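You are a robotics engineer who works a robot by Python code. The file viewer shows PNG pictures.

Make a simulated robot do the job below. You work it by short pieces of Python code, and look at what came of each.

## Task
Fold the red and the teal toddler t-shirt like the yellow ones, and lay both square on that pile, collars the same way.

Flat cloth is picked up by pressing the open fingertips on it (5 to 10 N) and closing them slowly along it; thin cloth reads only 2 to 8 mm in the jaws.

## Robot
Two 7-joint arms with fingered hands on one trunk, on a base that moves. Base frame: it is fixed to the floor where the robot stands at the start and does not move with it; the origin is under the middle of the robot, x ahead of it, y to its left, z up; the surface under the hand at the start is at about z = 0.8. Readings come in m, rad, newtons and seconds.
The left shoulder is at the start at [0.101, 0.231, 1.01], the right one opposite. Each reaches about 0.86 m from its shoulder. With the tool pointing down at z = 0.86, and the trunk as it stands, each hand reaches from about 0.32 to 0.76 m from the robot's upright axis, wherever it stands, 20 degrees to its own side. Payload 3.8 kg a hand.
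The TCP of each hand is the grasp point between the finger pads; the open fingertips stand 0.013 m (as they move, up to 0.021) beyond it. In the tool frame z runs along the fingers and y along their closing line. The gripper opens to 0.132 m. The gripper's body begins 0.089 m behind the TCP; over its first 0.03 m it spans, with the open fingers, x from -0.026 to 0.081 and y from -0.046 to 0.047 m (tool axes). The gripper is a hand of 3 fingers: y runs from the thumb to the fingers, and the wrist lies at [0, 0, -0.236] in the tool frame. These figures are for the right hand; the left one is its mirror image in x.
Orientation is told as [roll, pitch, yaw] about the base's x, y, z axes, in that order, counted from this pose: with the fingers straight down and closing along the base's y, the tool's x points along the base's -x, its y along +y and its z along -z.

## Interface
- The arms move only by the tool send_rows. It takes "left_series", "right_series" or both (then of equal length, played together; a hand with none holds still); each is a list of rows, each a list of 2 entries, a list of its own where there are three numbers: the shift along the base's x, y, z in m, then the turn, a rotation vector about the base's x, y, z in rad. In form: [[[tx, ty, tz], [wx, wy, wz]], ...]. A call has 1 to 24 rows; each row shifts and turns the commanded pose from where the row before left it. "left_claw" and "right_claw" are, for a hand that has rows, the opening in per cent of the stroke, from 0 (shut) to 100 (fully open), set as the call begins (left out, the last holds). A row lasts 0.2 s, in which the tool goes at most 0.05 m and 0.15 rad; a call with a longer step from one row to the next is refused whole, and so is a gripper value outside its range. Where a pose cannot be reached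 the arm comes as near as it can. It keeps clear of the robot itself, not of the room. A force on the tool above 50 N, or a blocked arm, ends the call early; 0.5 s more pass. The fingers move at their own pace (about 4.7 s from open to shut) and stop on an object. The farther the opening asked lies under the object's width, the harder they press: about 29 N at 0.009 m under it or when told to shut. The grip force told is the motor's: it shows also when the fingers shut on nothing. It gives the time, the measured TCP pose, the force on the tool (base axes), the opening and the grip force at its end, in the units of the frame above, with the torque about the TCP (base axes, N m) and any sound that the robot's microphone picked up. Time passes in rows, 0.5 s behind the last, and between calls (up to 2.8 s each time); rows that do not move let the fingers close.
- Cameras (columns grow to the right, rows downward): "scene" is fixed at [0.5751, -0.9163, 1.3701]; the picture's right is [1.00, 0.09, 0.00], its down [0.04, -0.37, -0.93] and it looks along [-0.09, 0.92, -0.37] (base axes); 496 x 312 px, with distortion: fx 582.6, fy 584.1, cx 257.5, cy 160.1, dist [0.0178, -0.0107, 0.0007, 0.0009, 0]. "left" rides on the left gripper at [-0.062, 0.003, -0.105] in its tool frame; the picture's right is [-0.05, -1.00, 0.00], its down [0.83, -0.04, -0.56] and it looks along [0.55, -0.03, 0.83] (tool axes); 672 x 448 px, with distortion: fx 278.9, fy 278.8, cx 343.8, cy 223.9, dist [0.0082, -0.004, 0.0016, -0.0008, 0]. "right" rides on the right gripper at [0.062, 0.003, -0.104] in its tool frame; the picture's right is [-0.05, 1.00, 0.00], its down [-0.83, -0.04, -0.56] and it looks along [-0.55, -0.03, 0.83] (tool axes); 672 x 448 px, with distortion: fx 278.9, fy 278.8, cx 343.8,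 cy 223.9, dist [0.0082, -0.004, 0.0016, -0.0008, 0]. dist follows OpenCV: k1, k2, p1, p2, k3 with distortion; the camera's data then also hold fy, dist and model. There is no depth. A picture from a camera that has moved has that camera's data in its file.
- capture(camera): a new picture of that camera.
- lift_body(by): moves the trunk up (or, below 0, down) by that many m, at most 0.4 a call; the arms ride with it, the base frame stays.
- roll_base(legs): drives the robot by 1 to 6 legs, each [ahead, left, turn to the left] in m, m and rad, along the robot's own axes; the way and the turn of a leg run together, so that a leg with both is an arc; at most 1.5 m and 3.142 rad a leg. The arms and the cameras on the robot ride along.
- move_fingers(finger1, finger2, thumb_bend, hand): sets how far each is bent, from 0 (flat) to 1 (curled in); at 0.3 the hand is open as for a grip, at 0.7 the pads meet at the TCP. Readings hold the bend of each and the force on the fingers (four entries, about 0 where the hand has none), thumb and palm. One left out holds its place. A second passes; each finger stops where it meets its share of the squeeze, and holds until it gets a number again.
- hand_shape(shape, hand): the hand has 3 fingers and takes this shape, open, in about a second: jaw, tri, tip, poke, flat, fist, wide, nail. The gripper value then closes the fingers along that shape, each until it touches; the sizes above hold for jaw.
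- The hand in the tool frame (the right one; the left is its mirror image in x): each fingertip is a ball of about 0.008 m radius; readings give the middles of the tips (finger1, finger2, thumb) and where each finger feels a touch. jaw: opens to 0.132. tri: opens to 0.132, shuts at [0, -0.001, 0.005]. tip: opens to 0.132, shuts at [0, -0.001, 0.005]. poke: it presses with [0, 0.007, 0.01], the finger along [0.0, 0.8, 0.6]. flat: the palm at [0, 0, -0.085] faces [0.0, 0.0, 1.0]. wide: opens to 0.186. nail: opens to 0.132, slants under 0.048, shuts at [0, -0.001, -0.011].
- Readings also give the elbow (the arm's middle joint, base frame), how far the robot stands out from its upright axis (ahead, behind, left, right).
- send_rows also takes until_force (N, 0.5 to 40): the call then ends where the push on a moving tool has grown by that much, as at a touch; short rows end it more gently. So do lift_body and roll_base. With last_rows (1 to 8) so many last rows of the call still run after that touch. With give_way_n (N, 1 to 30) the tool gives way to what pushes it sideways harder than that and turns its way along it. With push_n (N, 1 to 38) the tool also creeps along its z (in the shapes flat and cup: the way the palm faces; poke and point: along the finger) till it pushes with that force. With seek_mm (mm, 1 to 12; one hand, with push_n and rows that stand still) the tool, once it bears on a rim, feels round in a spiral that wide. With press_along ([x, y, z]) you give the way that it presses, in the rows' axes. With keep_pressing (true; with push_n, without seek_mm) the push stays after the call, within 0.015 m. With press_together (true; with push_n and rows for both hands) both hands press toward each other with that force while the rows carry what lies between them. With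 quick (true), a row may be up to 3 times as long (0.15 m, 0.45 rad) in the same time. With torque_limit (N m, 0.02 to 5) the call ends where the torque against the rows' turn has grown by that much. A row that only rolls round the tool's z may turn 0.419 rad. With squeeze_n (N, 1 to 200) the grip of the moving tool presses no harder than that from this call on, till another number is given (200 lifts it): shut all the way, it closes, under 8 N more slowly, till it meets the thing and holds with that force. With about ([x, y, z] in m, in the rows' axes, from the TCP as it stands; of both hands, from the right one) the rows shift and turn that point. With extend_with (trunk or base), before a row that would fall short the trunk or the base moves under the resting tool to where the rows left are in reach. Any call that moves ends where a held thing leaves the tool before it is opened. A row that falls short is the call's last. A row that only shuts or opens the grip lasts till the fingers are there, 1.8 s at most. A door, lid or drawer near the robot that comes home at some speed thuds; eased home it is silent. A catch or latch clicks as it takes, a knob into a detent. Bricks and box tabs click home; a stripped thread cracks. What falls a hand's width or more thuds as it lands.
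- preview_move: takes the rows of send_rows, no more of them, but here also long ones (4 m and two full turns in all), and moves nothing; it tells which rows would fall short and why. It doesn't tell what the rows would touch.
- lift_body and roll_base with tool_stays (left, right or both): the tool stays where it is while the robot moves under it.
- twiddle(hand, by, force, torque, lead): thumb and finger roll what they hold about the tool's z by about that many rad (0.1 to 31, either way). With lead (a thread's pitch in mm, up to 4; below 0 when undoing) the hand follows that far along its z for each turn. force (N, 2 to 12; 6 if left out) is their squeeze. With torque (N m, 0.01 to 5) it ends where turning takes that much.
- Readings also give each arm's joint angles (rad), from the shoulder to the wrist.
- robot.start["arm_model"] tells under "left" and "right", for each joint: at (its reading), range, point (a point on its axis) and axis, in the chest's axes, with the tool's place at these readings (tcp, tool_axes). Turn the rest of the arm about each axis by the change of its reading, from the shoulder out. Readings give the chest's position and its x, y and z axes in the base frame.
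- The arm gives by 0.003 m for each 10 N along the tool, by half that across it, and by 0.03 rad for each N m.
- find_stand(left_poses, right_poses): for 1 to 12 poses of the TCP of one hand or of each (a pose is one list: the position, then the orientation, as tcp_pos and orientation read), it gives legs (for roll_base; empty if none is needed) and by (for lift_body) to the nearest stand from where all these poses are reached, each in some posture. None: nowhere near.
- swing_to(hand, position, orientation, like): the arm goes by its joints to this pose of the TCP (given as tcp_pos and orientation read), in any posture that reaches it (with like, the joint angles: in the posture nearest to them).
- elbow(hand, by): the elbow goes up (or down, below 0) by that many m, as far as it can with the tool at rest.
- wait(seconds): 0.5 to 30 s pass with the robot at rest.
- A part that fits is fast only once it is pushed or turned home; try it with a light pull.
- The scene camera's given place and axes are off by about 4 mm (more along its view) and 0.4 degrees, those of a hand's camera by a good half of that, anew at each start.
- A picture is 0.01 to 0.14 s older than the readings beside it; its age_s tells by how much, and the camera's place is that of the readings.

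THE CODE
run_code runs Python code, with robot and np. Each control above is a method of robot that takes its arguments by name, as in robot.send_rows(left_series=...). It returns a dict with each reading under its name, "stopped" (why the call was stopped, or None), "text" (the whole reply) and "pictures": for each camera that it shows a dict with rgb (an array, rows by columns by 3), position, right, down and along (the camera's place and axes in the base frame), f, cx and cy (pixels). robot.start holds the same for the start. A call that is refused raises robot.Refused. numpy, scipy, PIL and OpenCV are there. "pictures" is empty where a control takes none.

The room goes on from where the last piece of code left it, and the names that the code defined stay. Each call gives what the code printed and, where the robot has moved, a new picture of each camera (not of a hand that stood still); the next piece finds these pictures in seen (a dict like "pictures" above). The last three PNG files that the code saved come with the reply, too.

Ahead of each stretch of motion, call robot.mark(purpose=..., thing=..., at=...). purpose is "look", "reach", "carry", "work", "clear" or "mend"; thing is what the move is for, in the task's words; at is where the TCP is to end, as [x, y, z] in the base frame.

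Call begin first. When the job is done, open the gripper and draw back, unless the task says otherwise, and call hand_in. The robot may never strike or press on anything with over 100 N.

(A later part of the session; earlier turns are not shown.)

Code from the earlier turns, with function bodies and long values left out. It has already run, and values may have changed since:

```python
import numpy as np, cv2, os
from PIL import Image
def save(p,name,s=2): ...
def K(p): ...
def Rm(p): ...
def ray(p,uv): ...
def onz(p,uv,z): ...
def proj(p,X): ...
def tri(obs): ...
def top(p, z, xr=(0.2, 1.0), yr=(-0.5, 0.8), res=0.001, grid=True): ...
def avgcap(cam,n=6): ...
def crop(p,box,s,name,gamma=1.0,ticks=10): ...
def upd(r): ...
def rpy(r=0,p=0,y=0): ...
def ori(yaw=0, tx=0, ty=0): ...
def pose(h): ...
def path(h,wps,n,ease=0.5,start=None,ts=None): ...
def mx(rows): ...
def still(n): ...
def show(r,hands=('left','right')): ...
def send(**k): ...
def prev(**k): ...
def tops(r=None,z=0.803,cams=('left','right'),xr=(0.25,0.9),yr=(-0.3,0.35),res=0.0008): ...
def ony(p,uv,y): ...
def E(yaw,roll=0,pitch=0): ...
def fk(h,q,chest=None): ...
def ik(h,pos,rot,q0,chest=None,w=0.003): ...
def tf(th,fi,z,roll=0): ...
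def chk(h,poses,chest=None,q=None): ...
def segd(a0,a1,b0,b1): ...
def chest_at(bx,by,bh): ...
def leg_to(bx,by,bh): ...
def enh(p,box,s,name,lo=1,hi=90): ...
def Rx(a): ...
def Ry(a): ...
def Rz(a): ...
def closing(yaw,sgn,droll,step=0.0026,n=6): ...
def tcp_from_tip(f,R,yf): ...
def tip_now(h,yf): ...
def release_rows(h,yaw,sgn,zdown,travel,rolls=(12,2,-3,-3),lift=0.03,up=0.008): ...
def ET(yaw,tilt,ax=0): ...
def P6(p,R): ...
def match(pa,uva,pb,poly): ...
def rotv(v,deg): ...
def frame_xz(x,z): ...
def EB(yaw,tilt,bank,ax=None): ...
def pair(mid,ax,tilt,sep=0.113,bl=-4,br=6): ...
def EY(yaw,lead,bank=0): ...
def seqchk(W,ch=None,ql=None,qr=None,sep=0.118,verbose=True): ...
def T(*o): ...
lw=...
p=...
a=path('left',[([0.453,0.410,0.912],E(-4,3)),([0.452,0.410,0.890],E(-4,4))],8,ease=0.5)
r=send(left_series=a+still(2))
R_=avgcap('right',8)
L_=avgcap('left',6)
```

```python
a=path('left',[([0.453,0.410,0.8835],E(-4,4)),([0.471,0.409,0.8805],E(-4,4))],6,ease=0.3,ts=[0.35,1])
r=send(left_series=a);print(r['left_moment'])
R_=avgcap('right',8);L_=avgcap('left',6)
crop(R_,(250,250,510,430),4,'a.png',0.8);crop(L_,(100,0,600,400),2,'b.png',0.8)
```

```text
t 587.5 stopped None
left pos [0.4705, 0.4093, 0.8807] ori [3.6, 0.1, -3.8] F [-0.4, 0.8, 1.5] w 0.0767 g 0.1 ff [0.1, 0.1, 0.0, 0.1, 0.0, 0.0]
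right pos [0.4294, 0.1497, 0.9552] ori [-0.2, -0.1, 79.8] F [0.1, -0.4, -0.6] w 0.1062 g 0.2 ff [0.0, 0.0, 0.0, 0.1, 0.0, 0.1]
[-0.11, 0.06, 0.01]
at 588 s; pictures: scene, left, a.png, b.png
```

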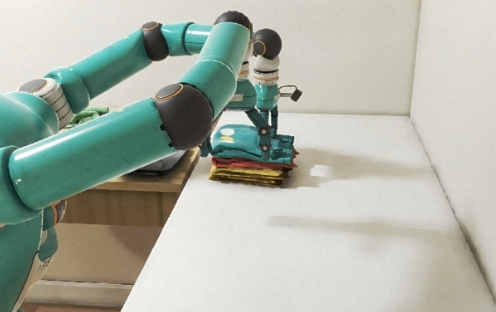

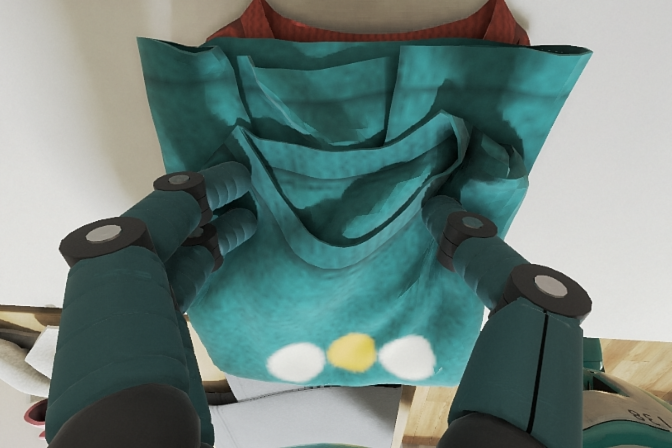

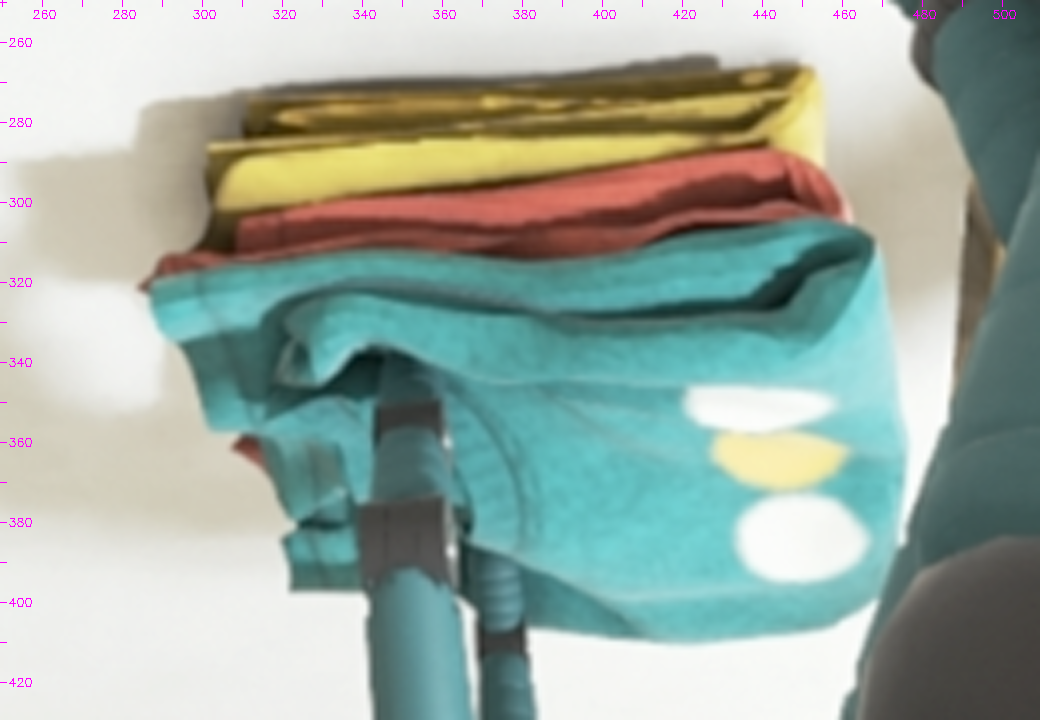

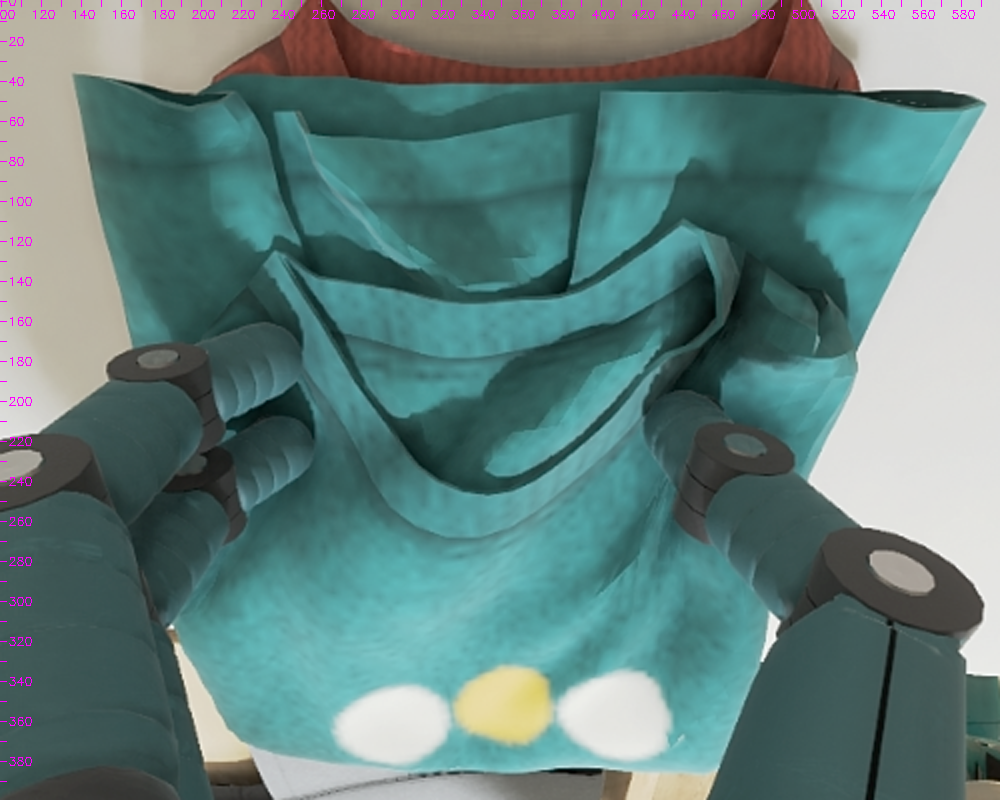

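```python
a=path('left',[([0.494,0.4075,0.8765],E(-4,4))],6,ease=0.3)
r=send(left_series=a);print(r['left_moment'])
R_=avgcap('right',8);L_=avgcap('left',6)
crop(R_,(250,250,510,430),4,'a.png',0.8);crop(L_,(100,0,600,440),2,'b.png',0.8)
```

```text
t 591.4 stopped None
left pos [0.494, 0.4076, 0.8769] ori [4.0, -0.2, -4.4] F [-0.6, 0.4, 1.7] w 0.0767 g 0.1 ff [0.0, 0.0, 0.0, 0.1, 0.0, 0.0]
right pos [0.4293, 0.1497, 0.9553] ori [-0.2, -0.1, 79.8] F [-0.1, -0.2, -0.5] w 0.1062 g 0.0 ff [0.1, 0.1, 0.1, 0.0, 0.0, 0.0]
[-0.11, 0.07, 0.0]
at 592 s; pictures: scene, left, a.png, b.png
```

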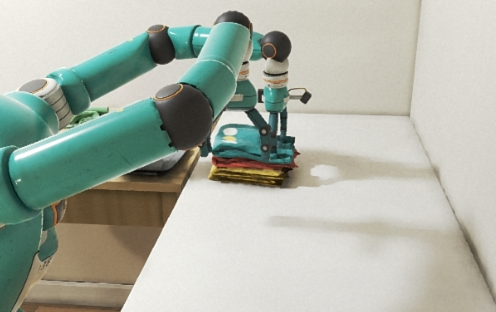

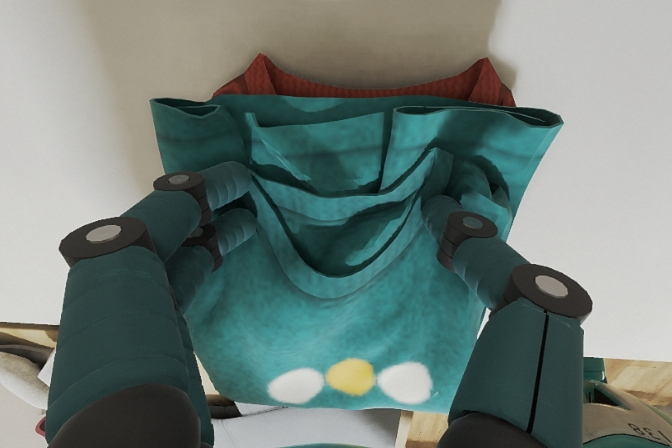

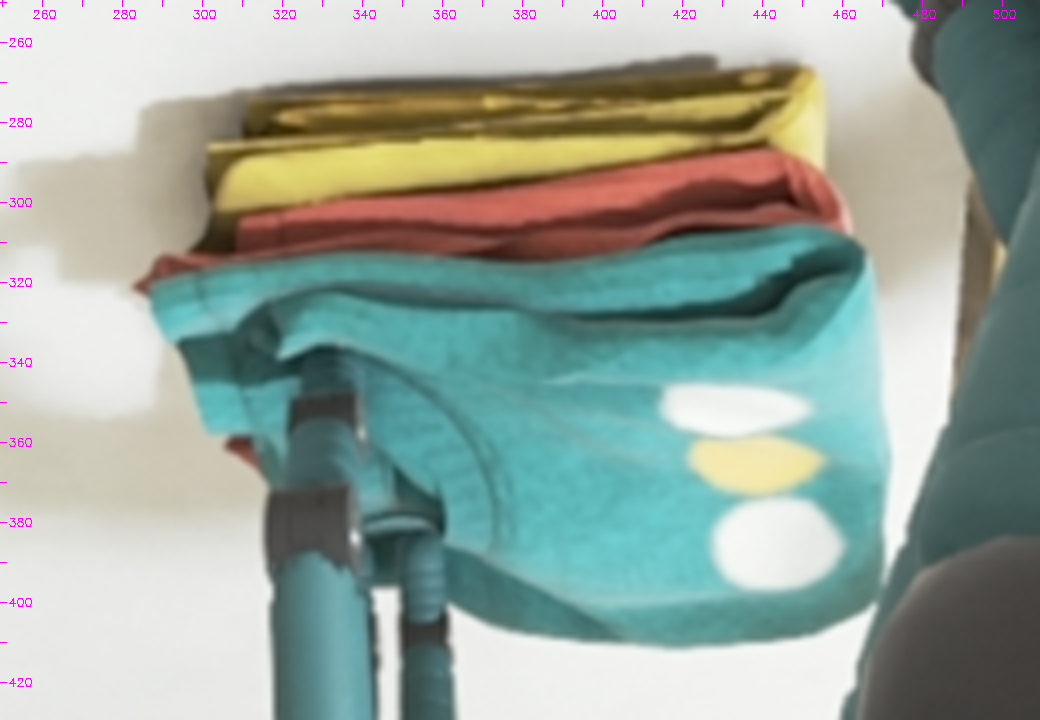

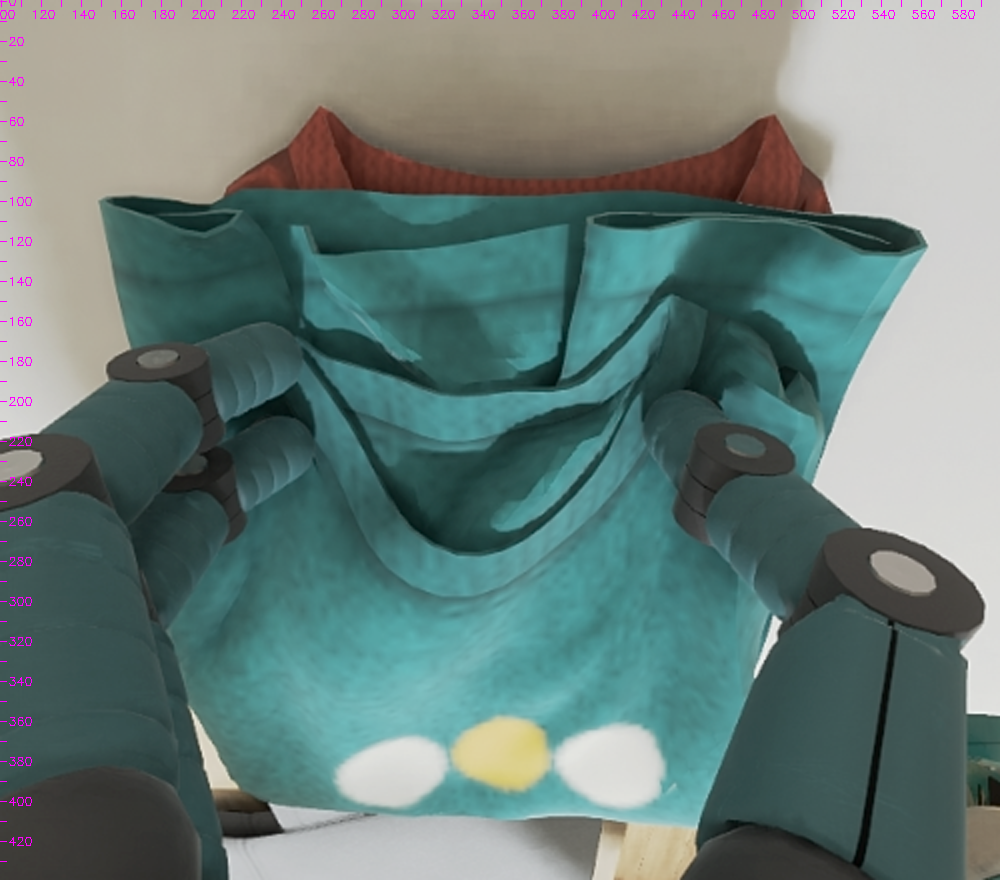

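```python
robot.mark(purpose='clear',thing='teal t-shirt on the pile',at=[0.475,0.405,1.0])
a=path('left',[([0.494,0.4075,0.92],E(-4,3)),([0.478,0.405,0.99],E(-4,0))],9,ease=0.4)
p=prev(left_series=a)
if 'every row' in p['text']:
    r=send(left_series=a,left_claw=58)
    R_=avgcap('right',8);L_=avgcap('left',6);ps2=avgcap('scene',12)
    crop(R_,(250,250,510,430),4,'a.png',0.8);crop(ps2,(190,100,320,195),8,'c.png',0.8)
    Image.fromarray(top(L_,0.885,(0.28,0.6),(0.27,0.54),0.00035)).save('b.png')
```

```text
every row is in reach
left fingertips at the last pose, as now bent (base frame): [[0.493, 0.45, 0.984], [0.47, 0.452, 0.984], [0.475, 0.357, 0.985]]
t 594.6 stopped None
left pos [0.4776, 0.4052, 0.9901] ori [0.3, -0.2, -3.9] F [0.3, 0.8, 0.9] w 0.077 g 0.1 ff [0.1, 0.1, 0.0, 0.1, 0.1, 0.0]
right pos [0.4295, 0.1497, 0.9552] ori [-0.2, -0.1, 79.8] F [0.1, -0.3, -0.4] w 0.1062 g 0.1 ff [0.1, 0.0, 0.0, 0.0, 0.0, 0.0]
at 595 s; pictures: scene, left, a.png, c.png, b.png
```

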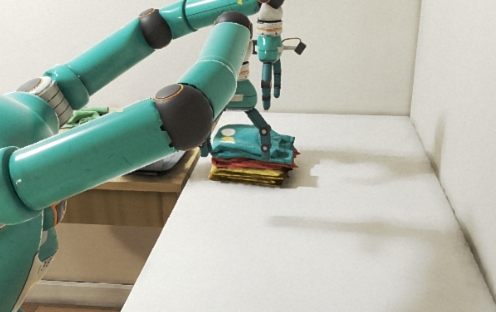

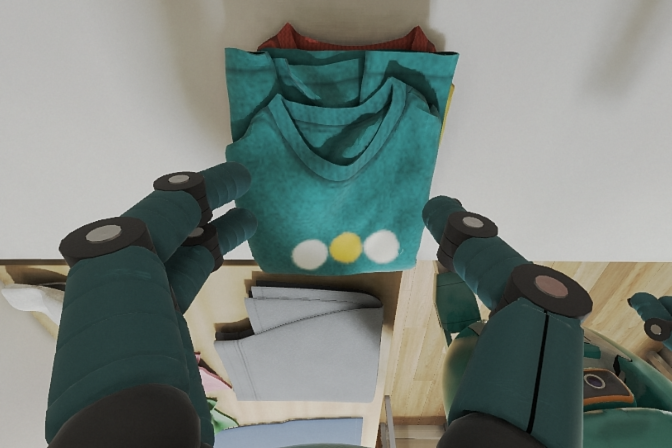

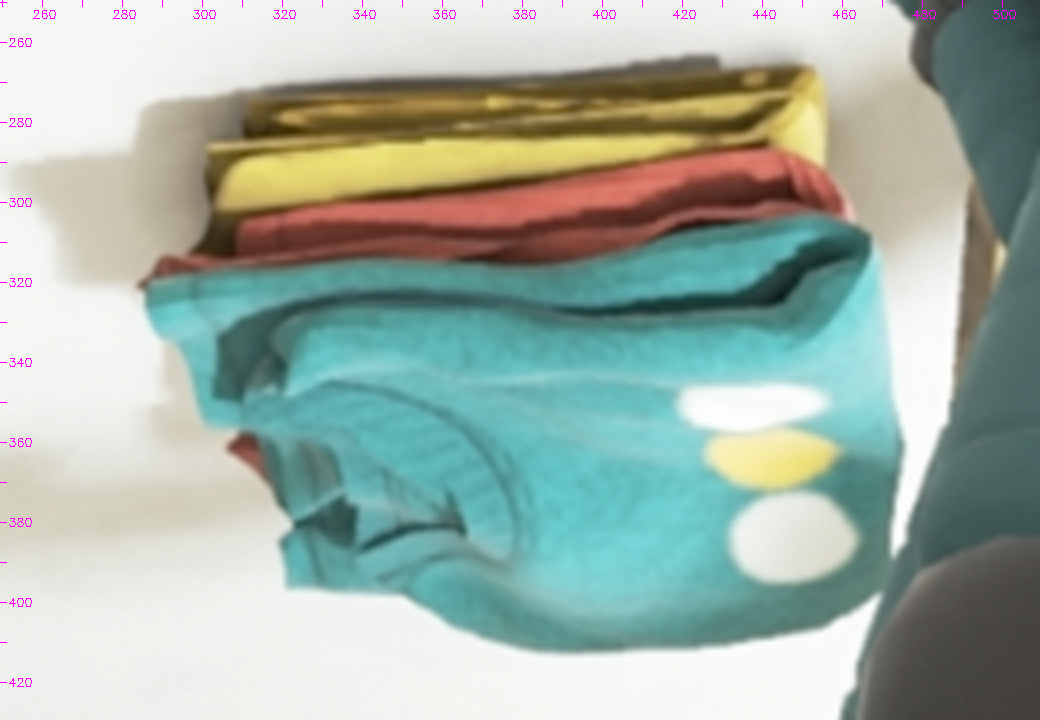

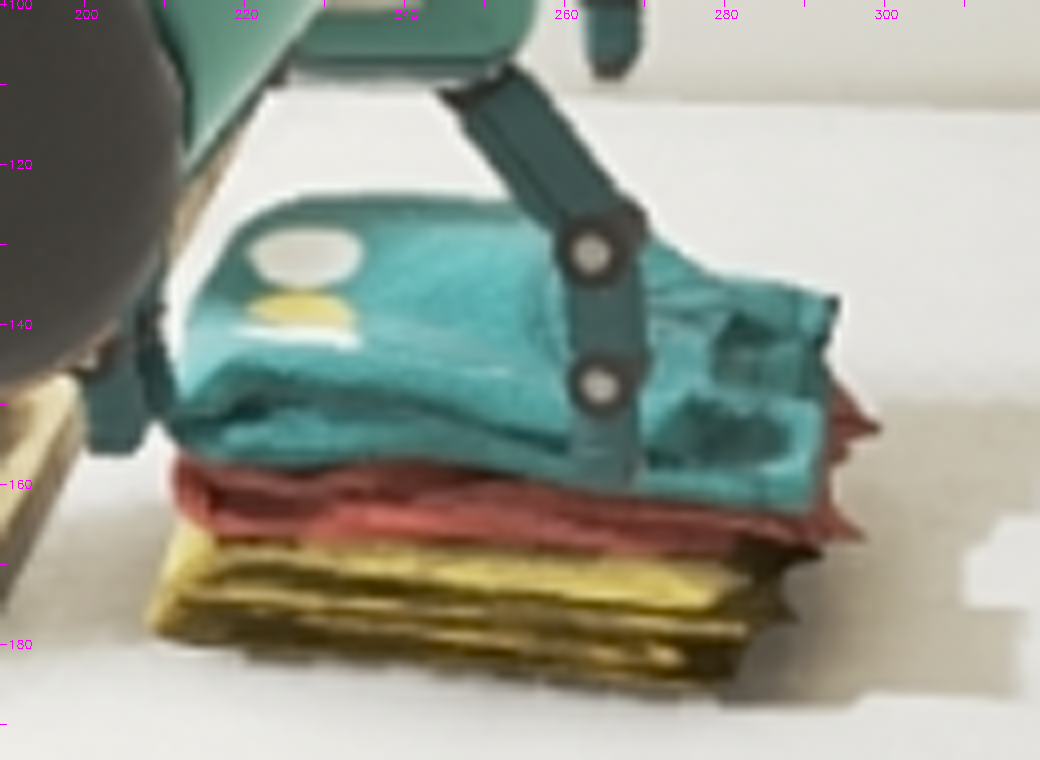

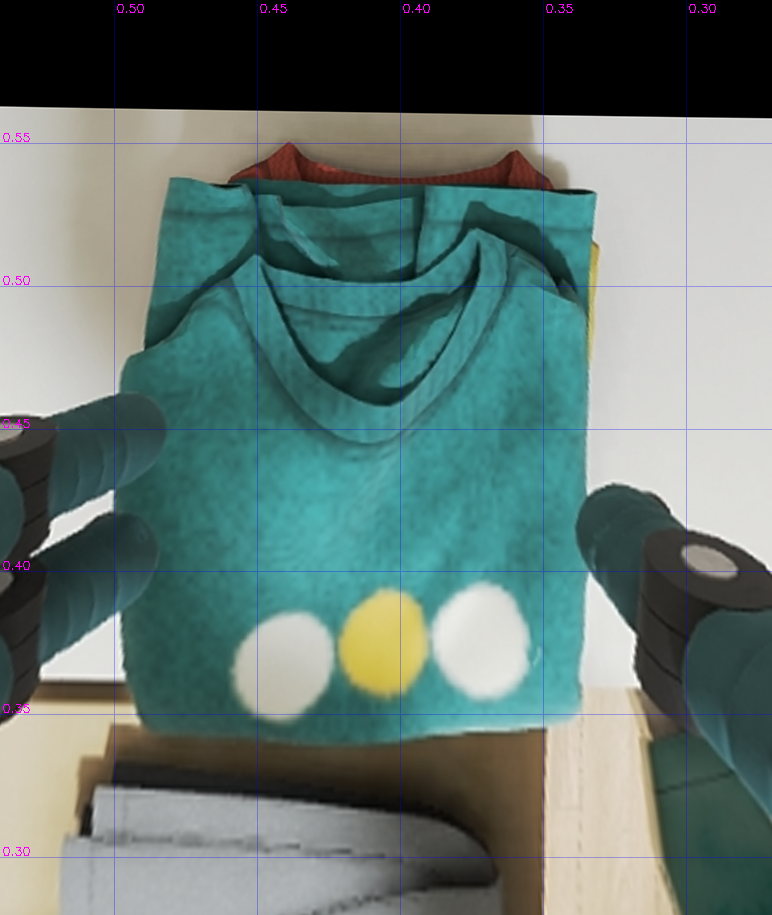

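```python
def blob(p,c,rad,kind):
    a=np.asarray(p['rgb']).astype(int);Y,X=np.mgrid[:a.shape[0],:a.shape[1]]
    near=((X-c[0])**2/rad[0]**2+(Y-c[1])**2/rad[1]**2)<1
    m=near&((a[...,0]>a[...,1]-25)&(a[...,2]>a[...,0]-35) if kind=='w' else (a[...,0]>a[...,1]-10)&(a[...,2]<a[...,0]-40))
    return X[m].mean(),Y[m].mean()
for n,cl,cr,k in (('near white',(382,247),(438,351),'w'),('yellow',(345,247),(443,364),'y'),('far white',(310,254),(447,384),'w')):
    ul=blob(L_,cl,(22,22),k);ur=blob(R_,cr,(23,13),k);print(n,np.round(ul),np.round(ur),T((L_,ul),(R_,ur)))
print('near neck',T((L_,(391,76)),(R_,(310,351))),'far neck',T((L_,(279,93)),(R_,(339,386))))
print('hem corners',T((L_,(459,53)),(R_,(285,322))),T((L_,(225,48)),(R_,(321,396))))
print('far top',ony(ps2,(232,124),0.475).round(3),ony(ps2,(225,125),0.475).round(3),'near top',ony(ps2,(222,143),0.345).round(3),ony(ps2,(235,143),0.345).round(3))
```

```text
near white [381. 247.] [437. 352.] (array([0.384, 0.374, 0.895]), [np.float64(0.3), np.float64(0.3)])
yellow [346. 248.] [443. 364.] (array([0.378, 0.406, 0.89 ]), [np.float64(0.8), np.float64(0.7)])
far white [310. 255.] [448. 384.] (array([0.375, 0.439, 0.896]), [np.float64(0.5), np.float64(0.4)])
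near neck (array([0.521, 0.372, 0.876]), [np.float64(1.6), np.float64(0.9)]) far neck (array([0.509, 0.452, 0.877]), [np.float64(2.3), np.float64(1.2)])
hem corners (array([0.534, 0.325, 0.869]), [np.float64(3.2), np.float64(1.9)]) (array([0.539, 0.484, 0.873]), [np.float64(2.4), np.float64(1.1)])
far top [0.378 0.475 0.904] [0.36  0.475 0.901] near top [0.372 0.345 0.9  ] [0.403 0.345 0.901]
at 595 s; pictures: none, as the robot has not moved
```

```python
robot.mark(purpose='work',thing='teal t-shirt, roll the top half up to the hem',at=[0.40,0.411,0.903])
lw=[([0.40,0.411,0.962],E(-3,1)),([0.369,0.413,0.93],E(-3,2)),([0.369,0.413,0.9035],E(-3,2)),([0.384,0.412,0.9025],E(-3,2))]
chk('left',lw)
a=path('left',lw,18,ease=0.3,ts=[0.32,0.55,0.8,1])
p=prev(left_series=a)
if 'every row' in p['text']:
    r=send(left_series=a,left_claw=76)
    R_=avgcap('right',8);L_=avgcap('left',6);ps2=avgcap('scene',12)
    crop(R_,(250,250,510,430),4,'a.png',0.8);crop(ps2,(190,100,320,195),8,'c.png',0.8)
```

```text
left [0.4   0.411 0.962] q [ 2.51  1.46 -1.55  1.6  -1.21  1.78 -1.14] err 0.0000 sw 0.474 elbow [0.13 0.52 1.13]
left [0.369 0.413 0.93 ] q [ 2.48  1.57 -1.57  1.79 -1.23  1.72 -1.08] err 0.0000 sw 0.434 elbow [0.1  0.53 1.12]
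left [0.369 0.413 0.904] q [ 2.43  1.58 -1.59  1.83 -1.25  1.65 -1.07] err 0.0000 sw 0.425 elbow [0.1  0.54 1.11]
left [0.384 0.412 0.902] q [ 2.43  1.54 -1.6   1.78 -1.26  1.65 -1.08] err 0.0000 sw 0.437 elbow [0.12 0.53 1.11]
every row is in reach
left fingertips at the last pose, as now bent (base frame): [[0.399, 0.457, 0.898], [0.375, 0.458, 0.898], [0.382, 0.364, 0.896]]
t 598.4 stopped None
left pos [0.3848, 0.4118, 0.901] ori [1.9, 0.2, -2.8] F [0.3, 0.5, 0.7] w 0.0976 g 0.2 ff [0.1, 0.1, 0.0, 0.0, 0.0, 0.1]
right pos [0.4299, 0.1498, 0.9551] ori [-0.2, -0.1, 79.8] F [0.1, -0.3, -0.5] w 0.1062 g 0.1 ff [0.1, 0.0, 0.1, 0.0, 0.1, 0.1]
at 599 s; pictures: scene, left, a.png, c.png
```

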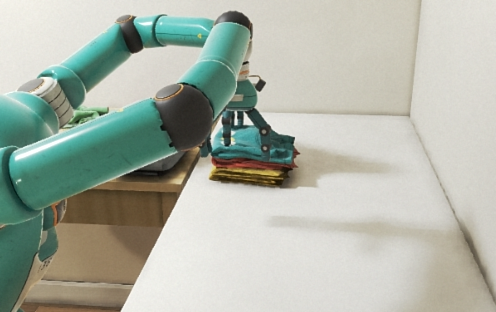

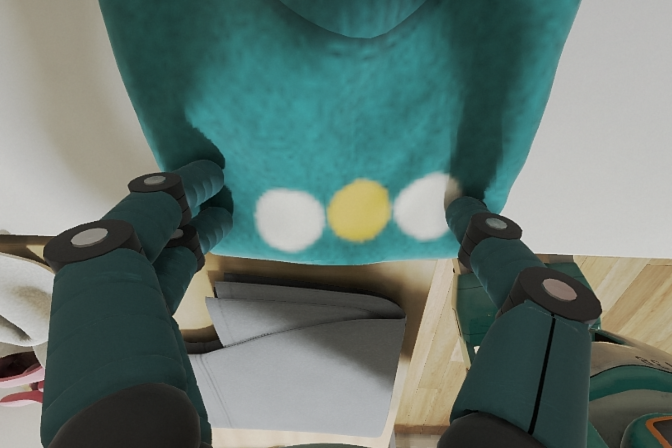

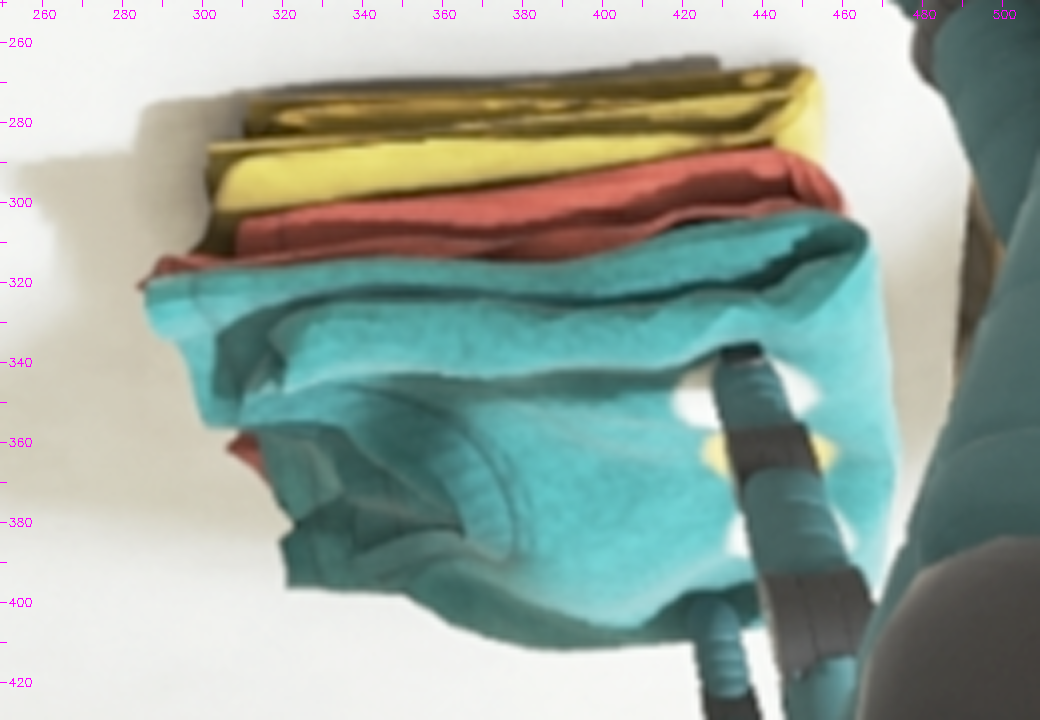

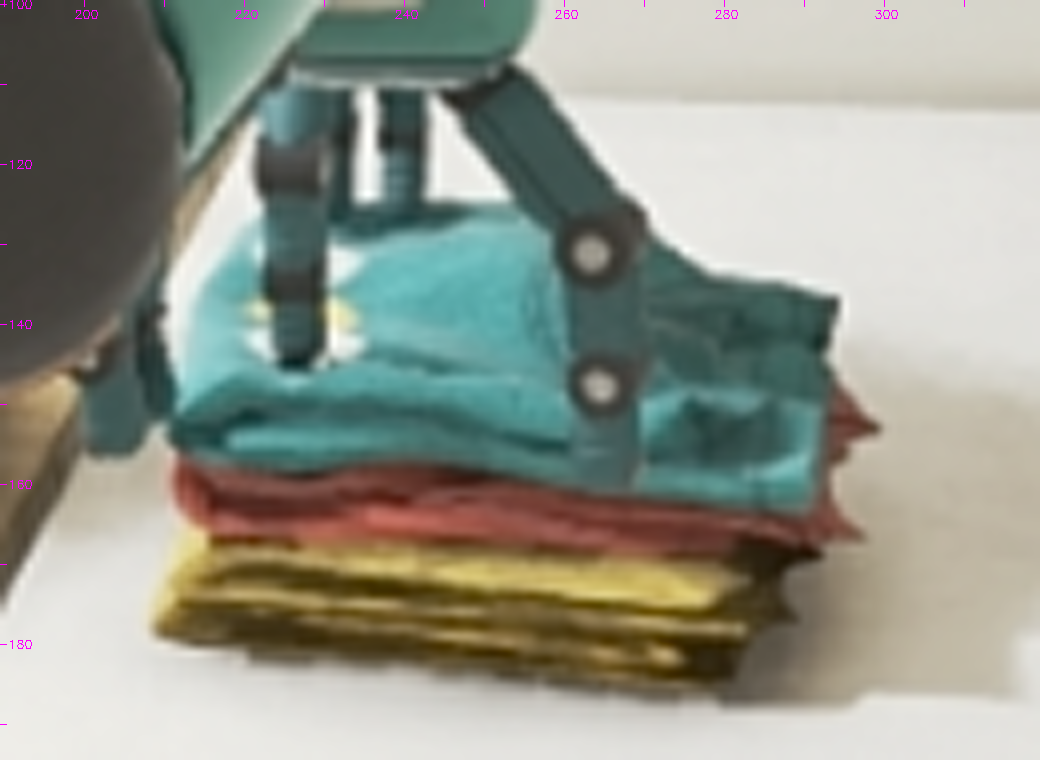

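```python
lw=[([0.386,0.412,0.887],E(-3,2)),([0.415,0.4105,0.884],E(-3,2))]
a=path('left',lw,9,ease=0.3,ts=[0.35,1])
r=send(left_series=a)
R_=avgcap('right',8);L_=avgcap('left',6);ps2=avgcap('scene',12)
crop(R_,(250,250,510,430),4,'a.png',0.8);crop(ps2,(190,100,320,195),8,'c.png',0.8)
```

```text
t 600.8 stopped None
left pos [0.4145, 0.4101, 0.8846] ori [1.9, 0.2, -2.8] F [-0.5, 0.6, 1.1] w 0.0997 g 0.0 ff [0.0, 0.0, 0.1, 0.0, 0.1, 0.0]
right pos [0.4297, 0.1498, 0.9553] ori [-0.2, -0.1, 79.8] F [0.1, -0.3, -0.3] w 0.1062 g 0.1 ff [0.1, 0.0, 0.0, 0.0, 0.0, 0.1]
at 602 s; pictures: scene, left, a.png, c.png
```

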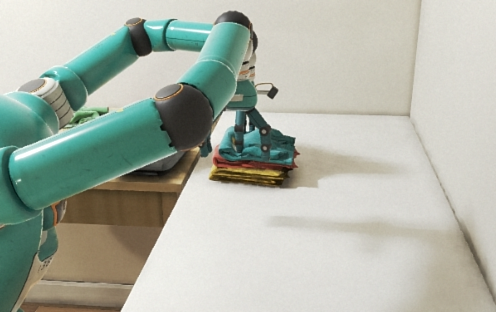

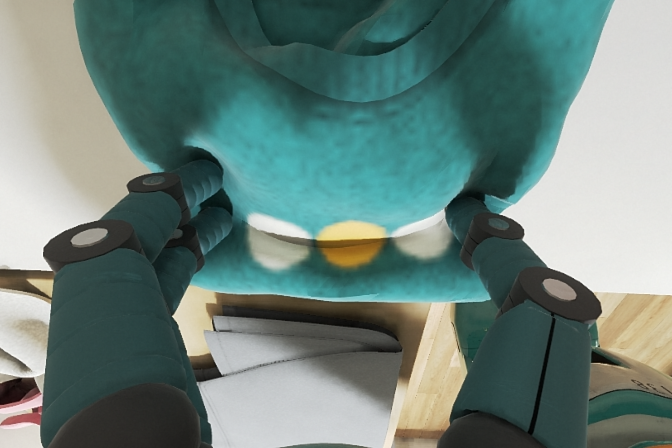

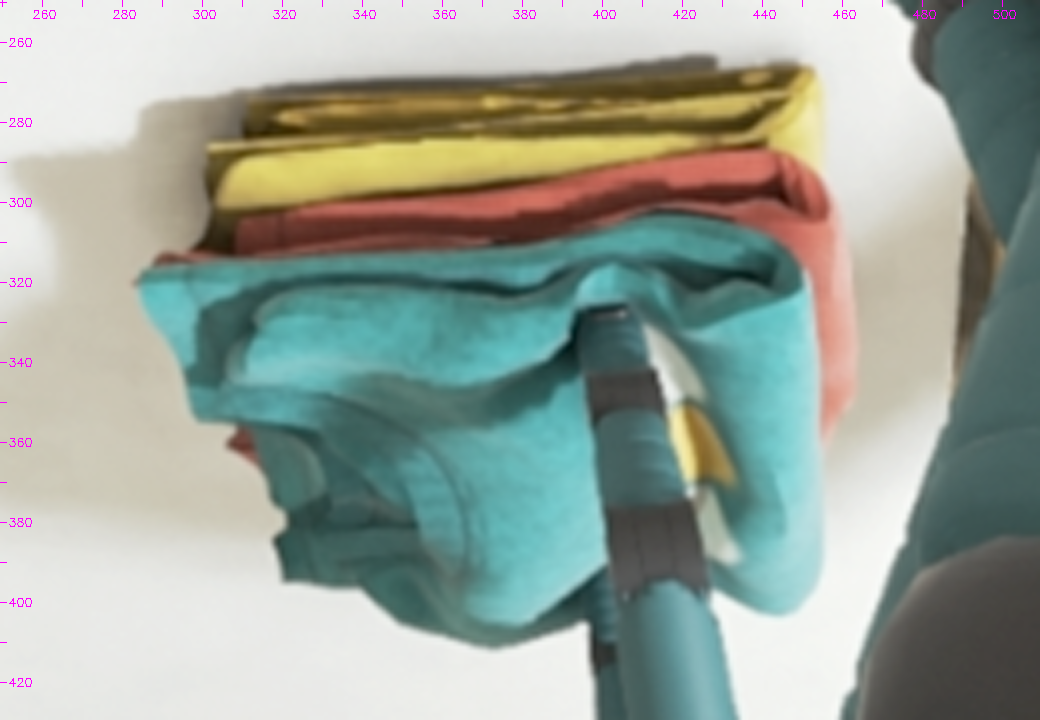

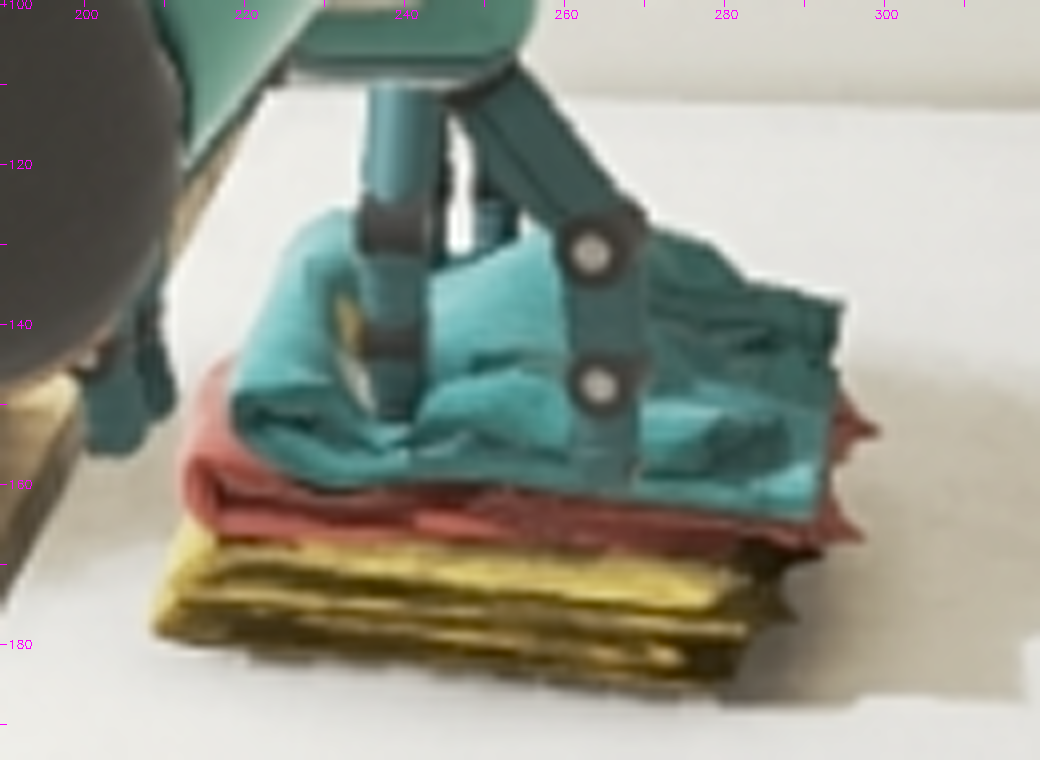

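```python
robot.mark(purpose='clear',thing='teal t-shirt on the pile',at=[0.47,0.405,0.99])
lw=[([0.417,0.4105,0.90],E(-3,2)),([0.425,0.410,0.935],E(-3,1)),([0.472,0.405,0.99],E(-4,0))]
a=path('left',lw,14,ease=0.3,ts=[0.3,0.55,1])
r=send(left_series=a)
R_=avgcap('right',8);L_=avgcap('left',6);ps2=avgcap('scene',12)
crop(R_,(250,250,510,430),4,'a.png',0.8);crop(ps2,(190,100,320,195),8,'c.png',0.8)
Image.fromarray(top(L_,0.885,(0.28,0.6),(0.27,0.54),0.00035)).save('b.png')
```

```text
t 605.6 stopped None
left pos [0.4719, 0.4053, 0.9903] ori [0.0, -0.1, -4.4] F [0.4, 0.8, 0.7] w 0.1004 g 0.0 ff [0.1, 0.0, 0.1, 0.0, 0.1, 0.0]
right pos [0.4297, 0.1499, 0.9553] ori [-0.2, -0.1, 79.8] F [0.0, -0.4, -0.5] w 0.1062 g 0.0 ff [0.0, 0.1, 0.1, 0.0, 0.0, 0.0]
at 606 s; pictures: scene, left, a.png, c.png, b.png
```

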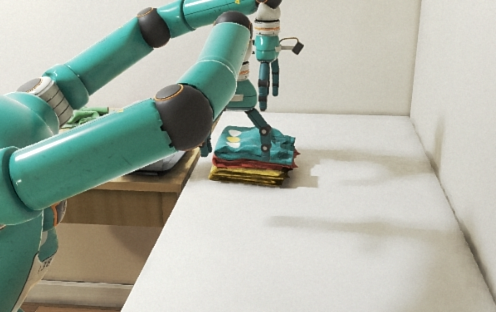

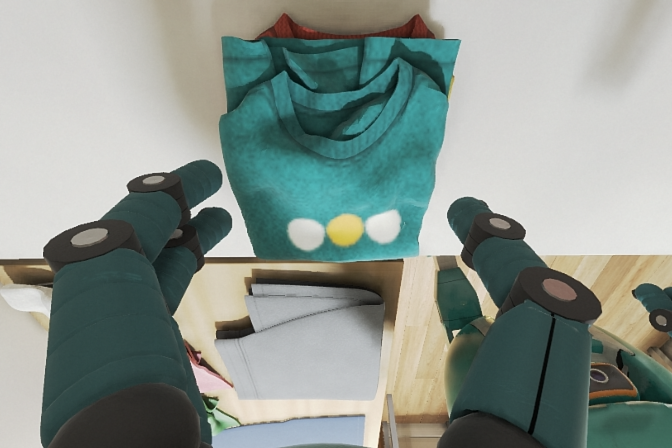

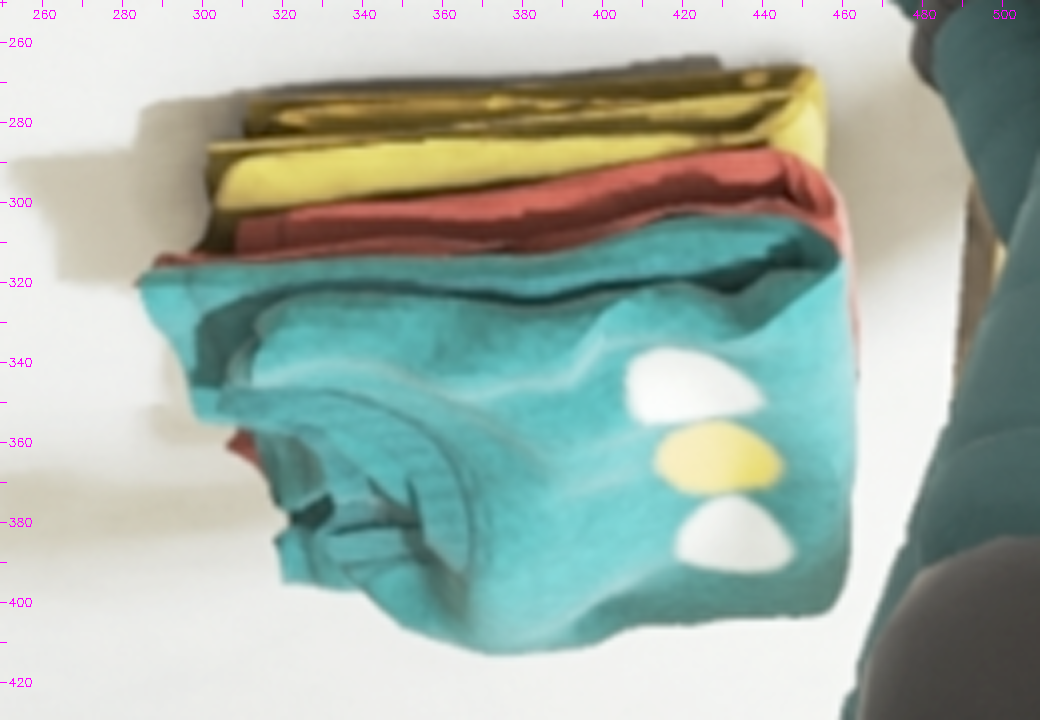

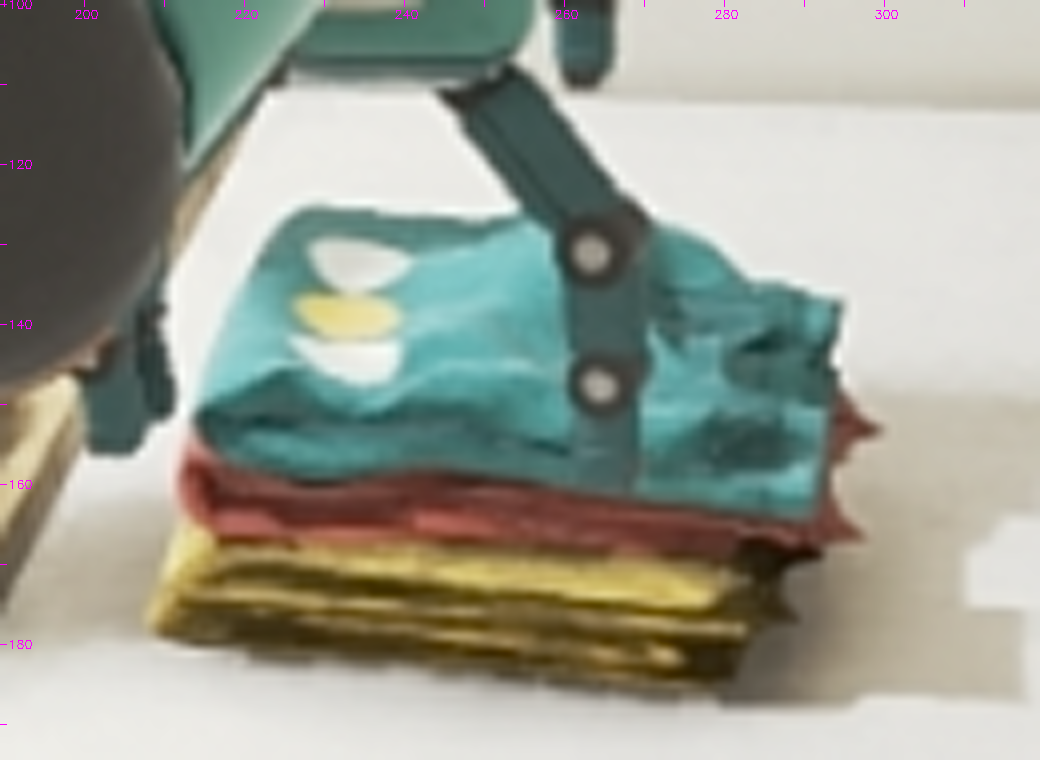

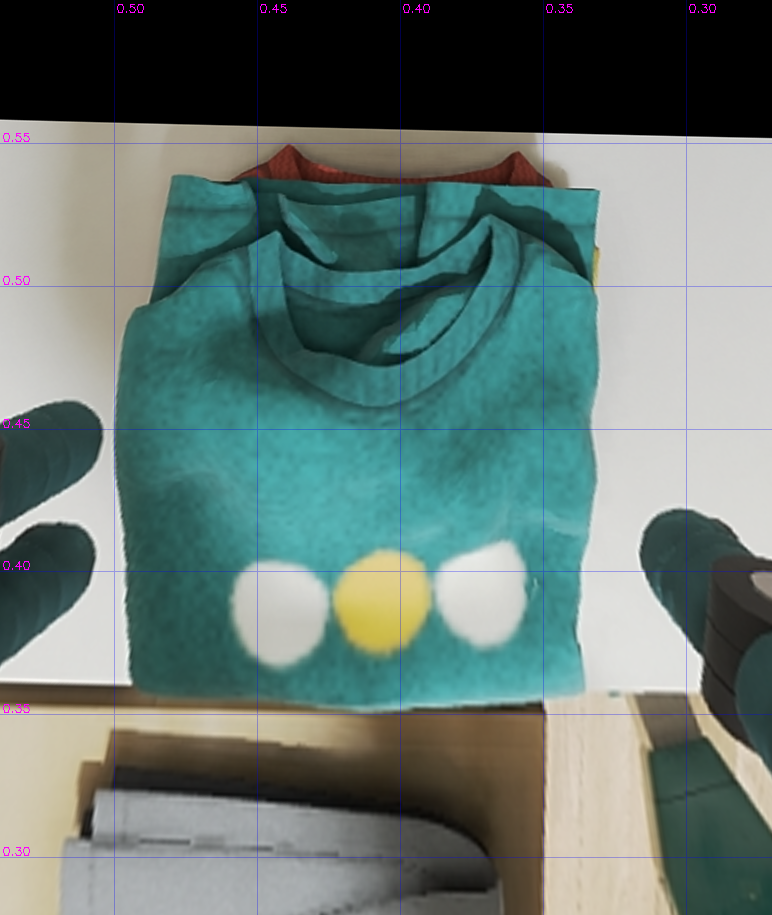

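```python
lw=[([0.37,0.26,1.04],ET(8,12,10))];rw=[([0.36,-0.09,1.0],ET(40,8,0))]
chk('left',lw);chk('right',rw)
a=path('left',lw,14,ease=0.6);b=path('right',rw,14,ease=0.6)
p=prev(left_series=a,right_series=b)
if 'every row' in p['text']:
    robot.mark(purpose='clear',thing='the pile of t-shirts',at=[0.37,0.26,1.04])
    r=send(left_series=a,right_series=b,left_claw=100,right_claw=100)
    L_=avgcap('left',6);ps2=avgcap('scene',12)
    crop(ps2,(180,100,330,200),7,'c.png',0.8)
    Image.fromarray(np.vstack([cv2.resize(np.asarray(robot.start['pictures']['scene']['rgb']),None,fx=1.8,fy=1.8),cv2.resize(ps2['rgb'],None,fx=1.8,fy=1.8)])).save('a.png')
```

```text
left [0.37 0.26 1.04] q [ 2.77  1.31 -1.49  1.86 -1.11  1.72 -0.48] err 0.0001 sw 0.419 elbow [0.15 0.48 1.18]
right [ 0.36 -0.09  1.  ] q [ 2.55  1.39 -1.18  2.15  2.11 -1.81 -0.65] err 0.0001 sw 0.348 elbow [ 0.33 -0.38  1.15]
every row is in reach
left fingertips at the last pose, as now bent (base frame): [[0.375, 0.319, 1.038], [0.351, 0.316, 1.033], [0.38, 0.201, 1.035]]
right fingertips at the last pose, as now bent (base frame): [[0.313, -0.052, 0.987], [0.332, -0.037, 0.99], [0.4, -0.138, 1.001]]
t 608.8 stopped None
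left pos [0.3698, 0.2598, 1.0396] ori [0.7, -11.8, 8.1] F [0.5, 0.8, 0.6] w 0.1314 g 0.1 ff [0.0, 0.0, 0.1, 0.0, 0.1, 0.0]
right pos [0.3596, -0.0905, 0.9994] ori [-5.1, -6.3, 40.4] F [0.5, -1.2, 0.0] w 0.1321 g 0.0 ff [0.0, 0.0, 0.0, 0.0, 0.0, 0.1]
at 609 s; pictures: scene, right, left, c.png, a.png
```

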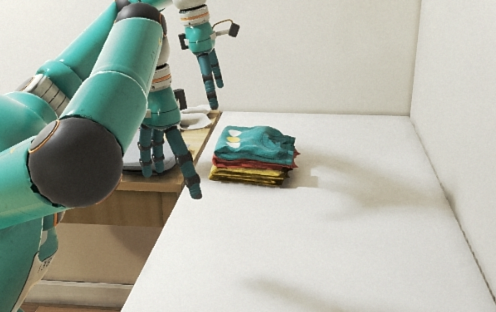

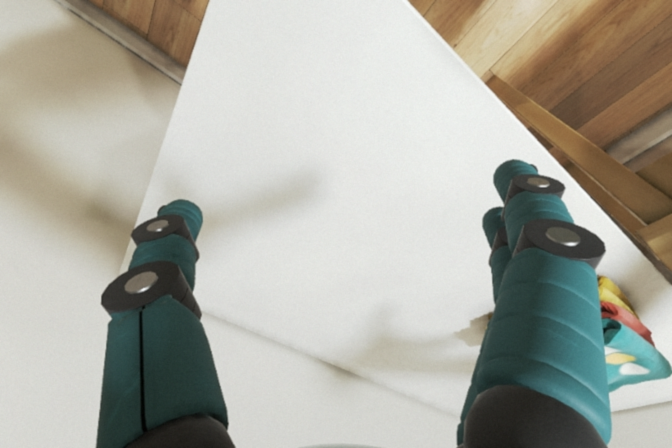

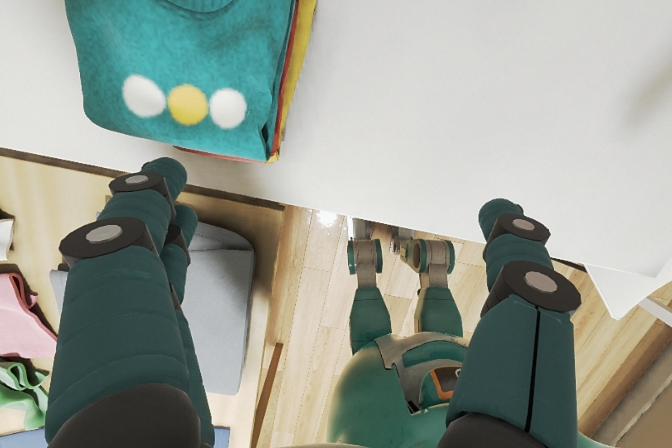

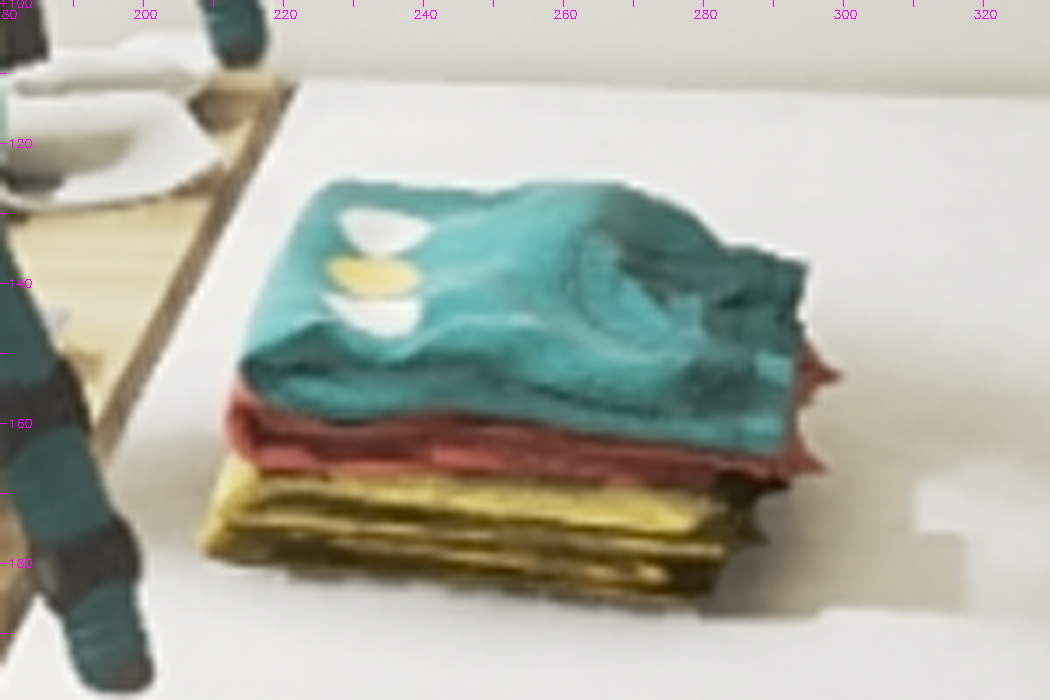

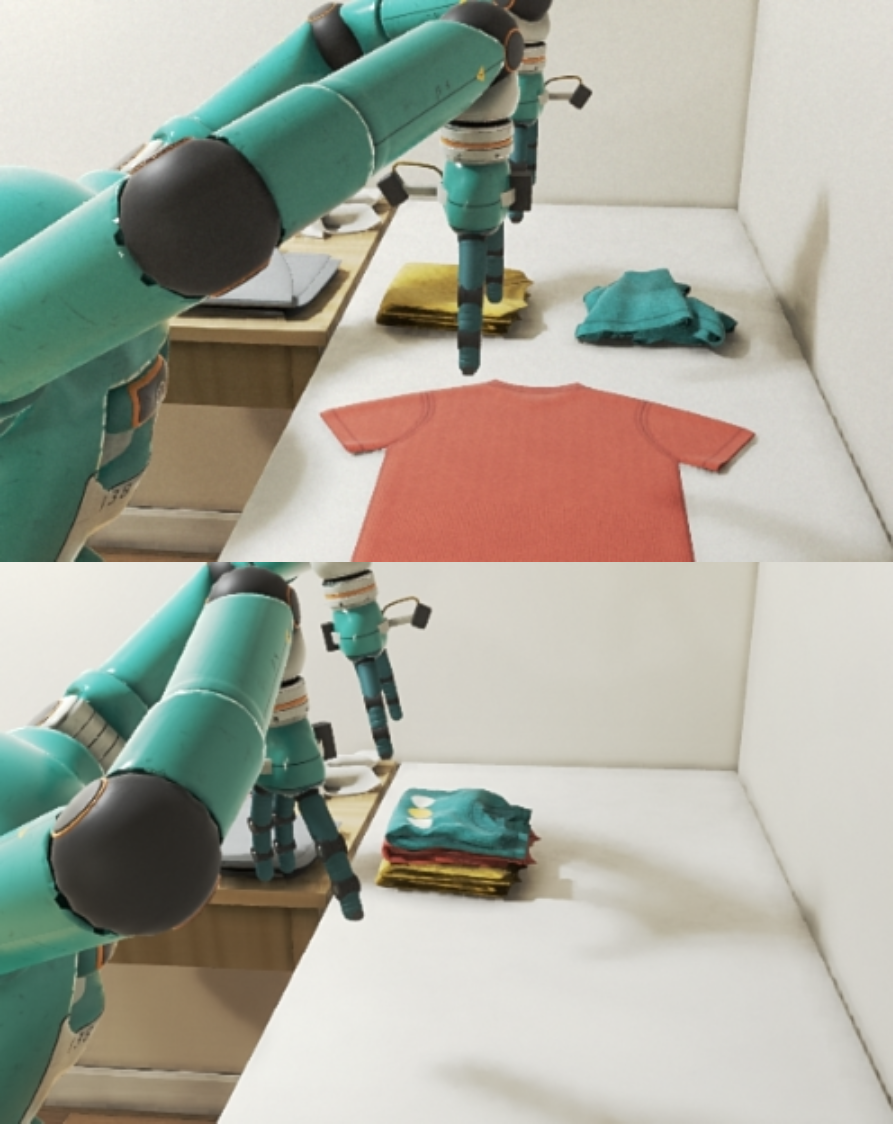

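Request:
hand_in()

```text
Handed in.
```

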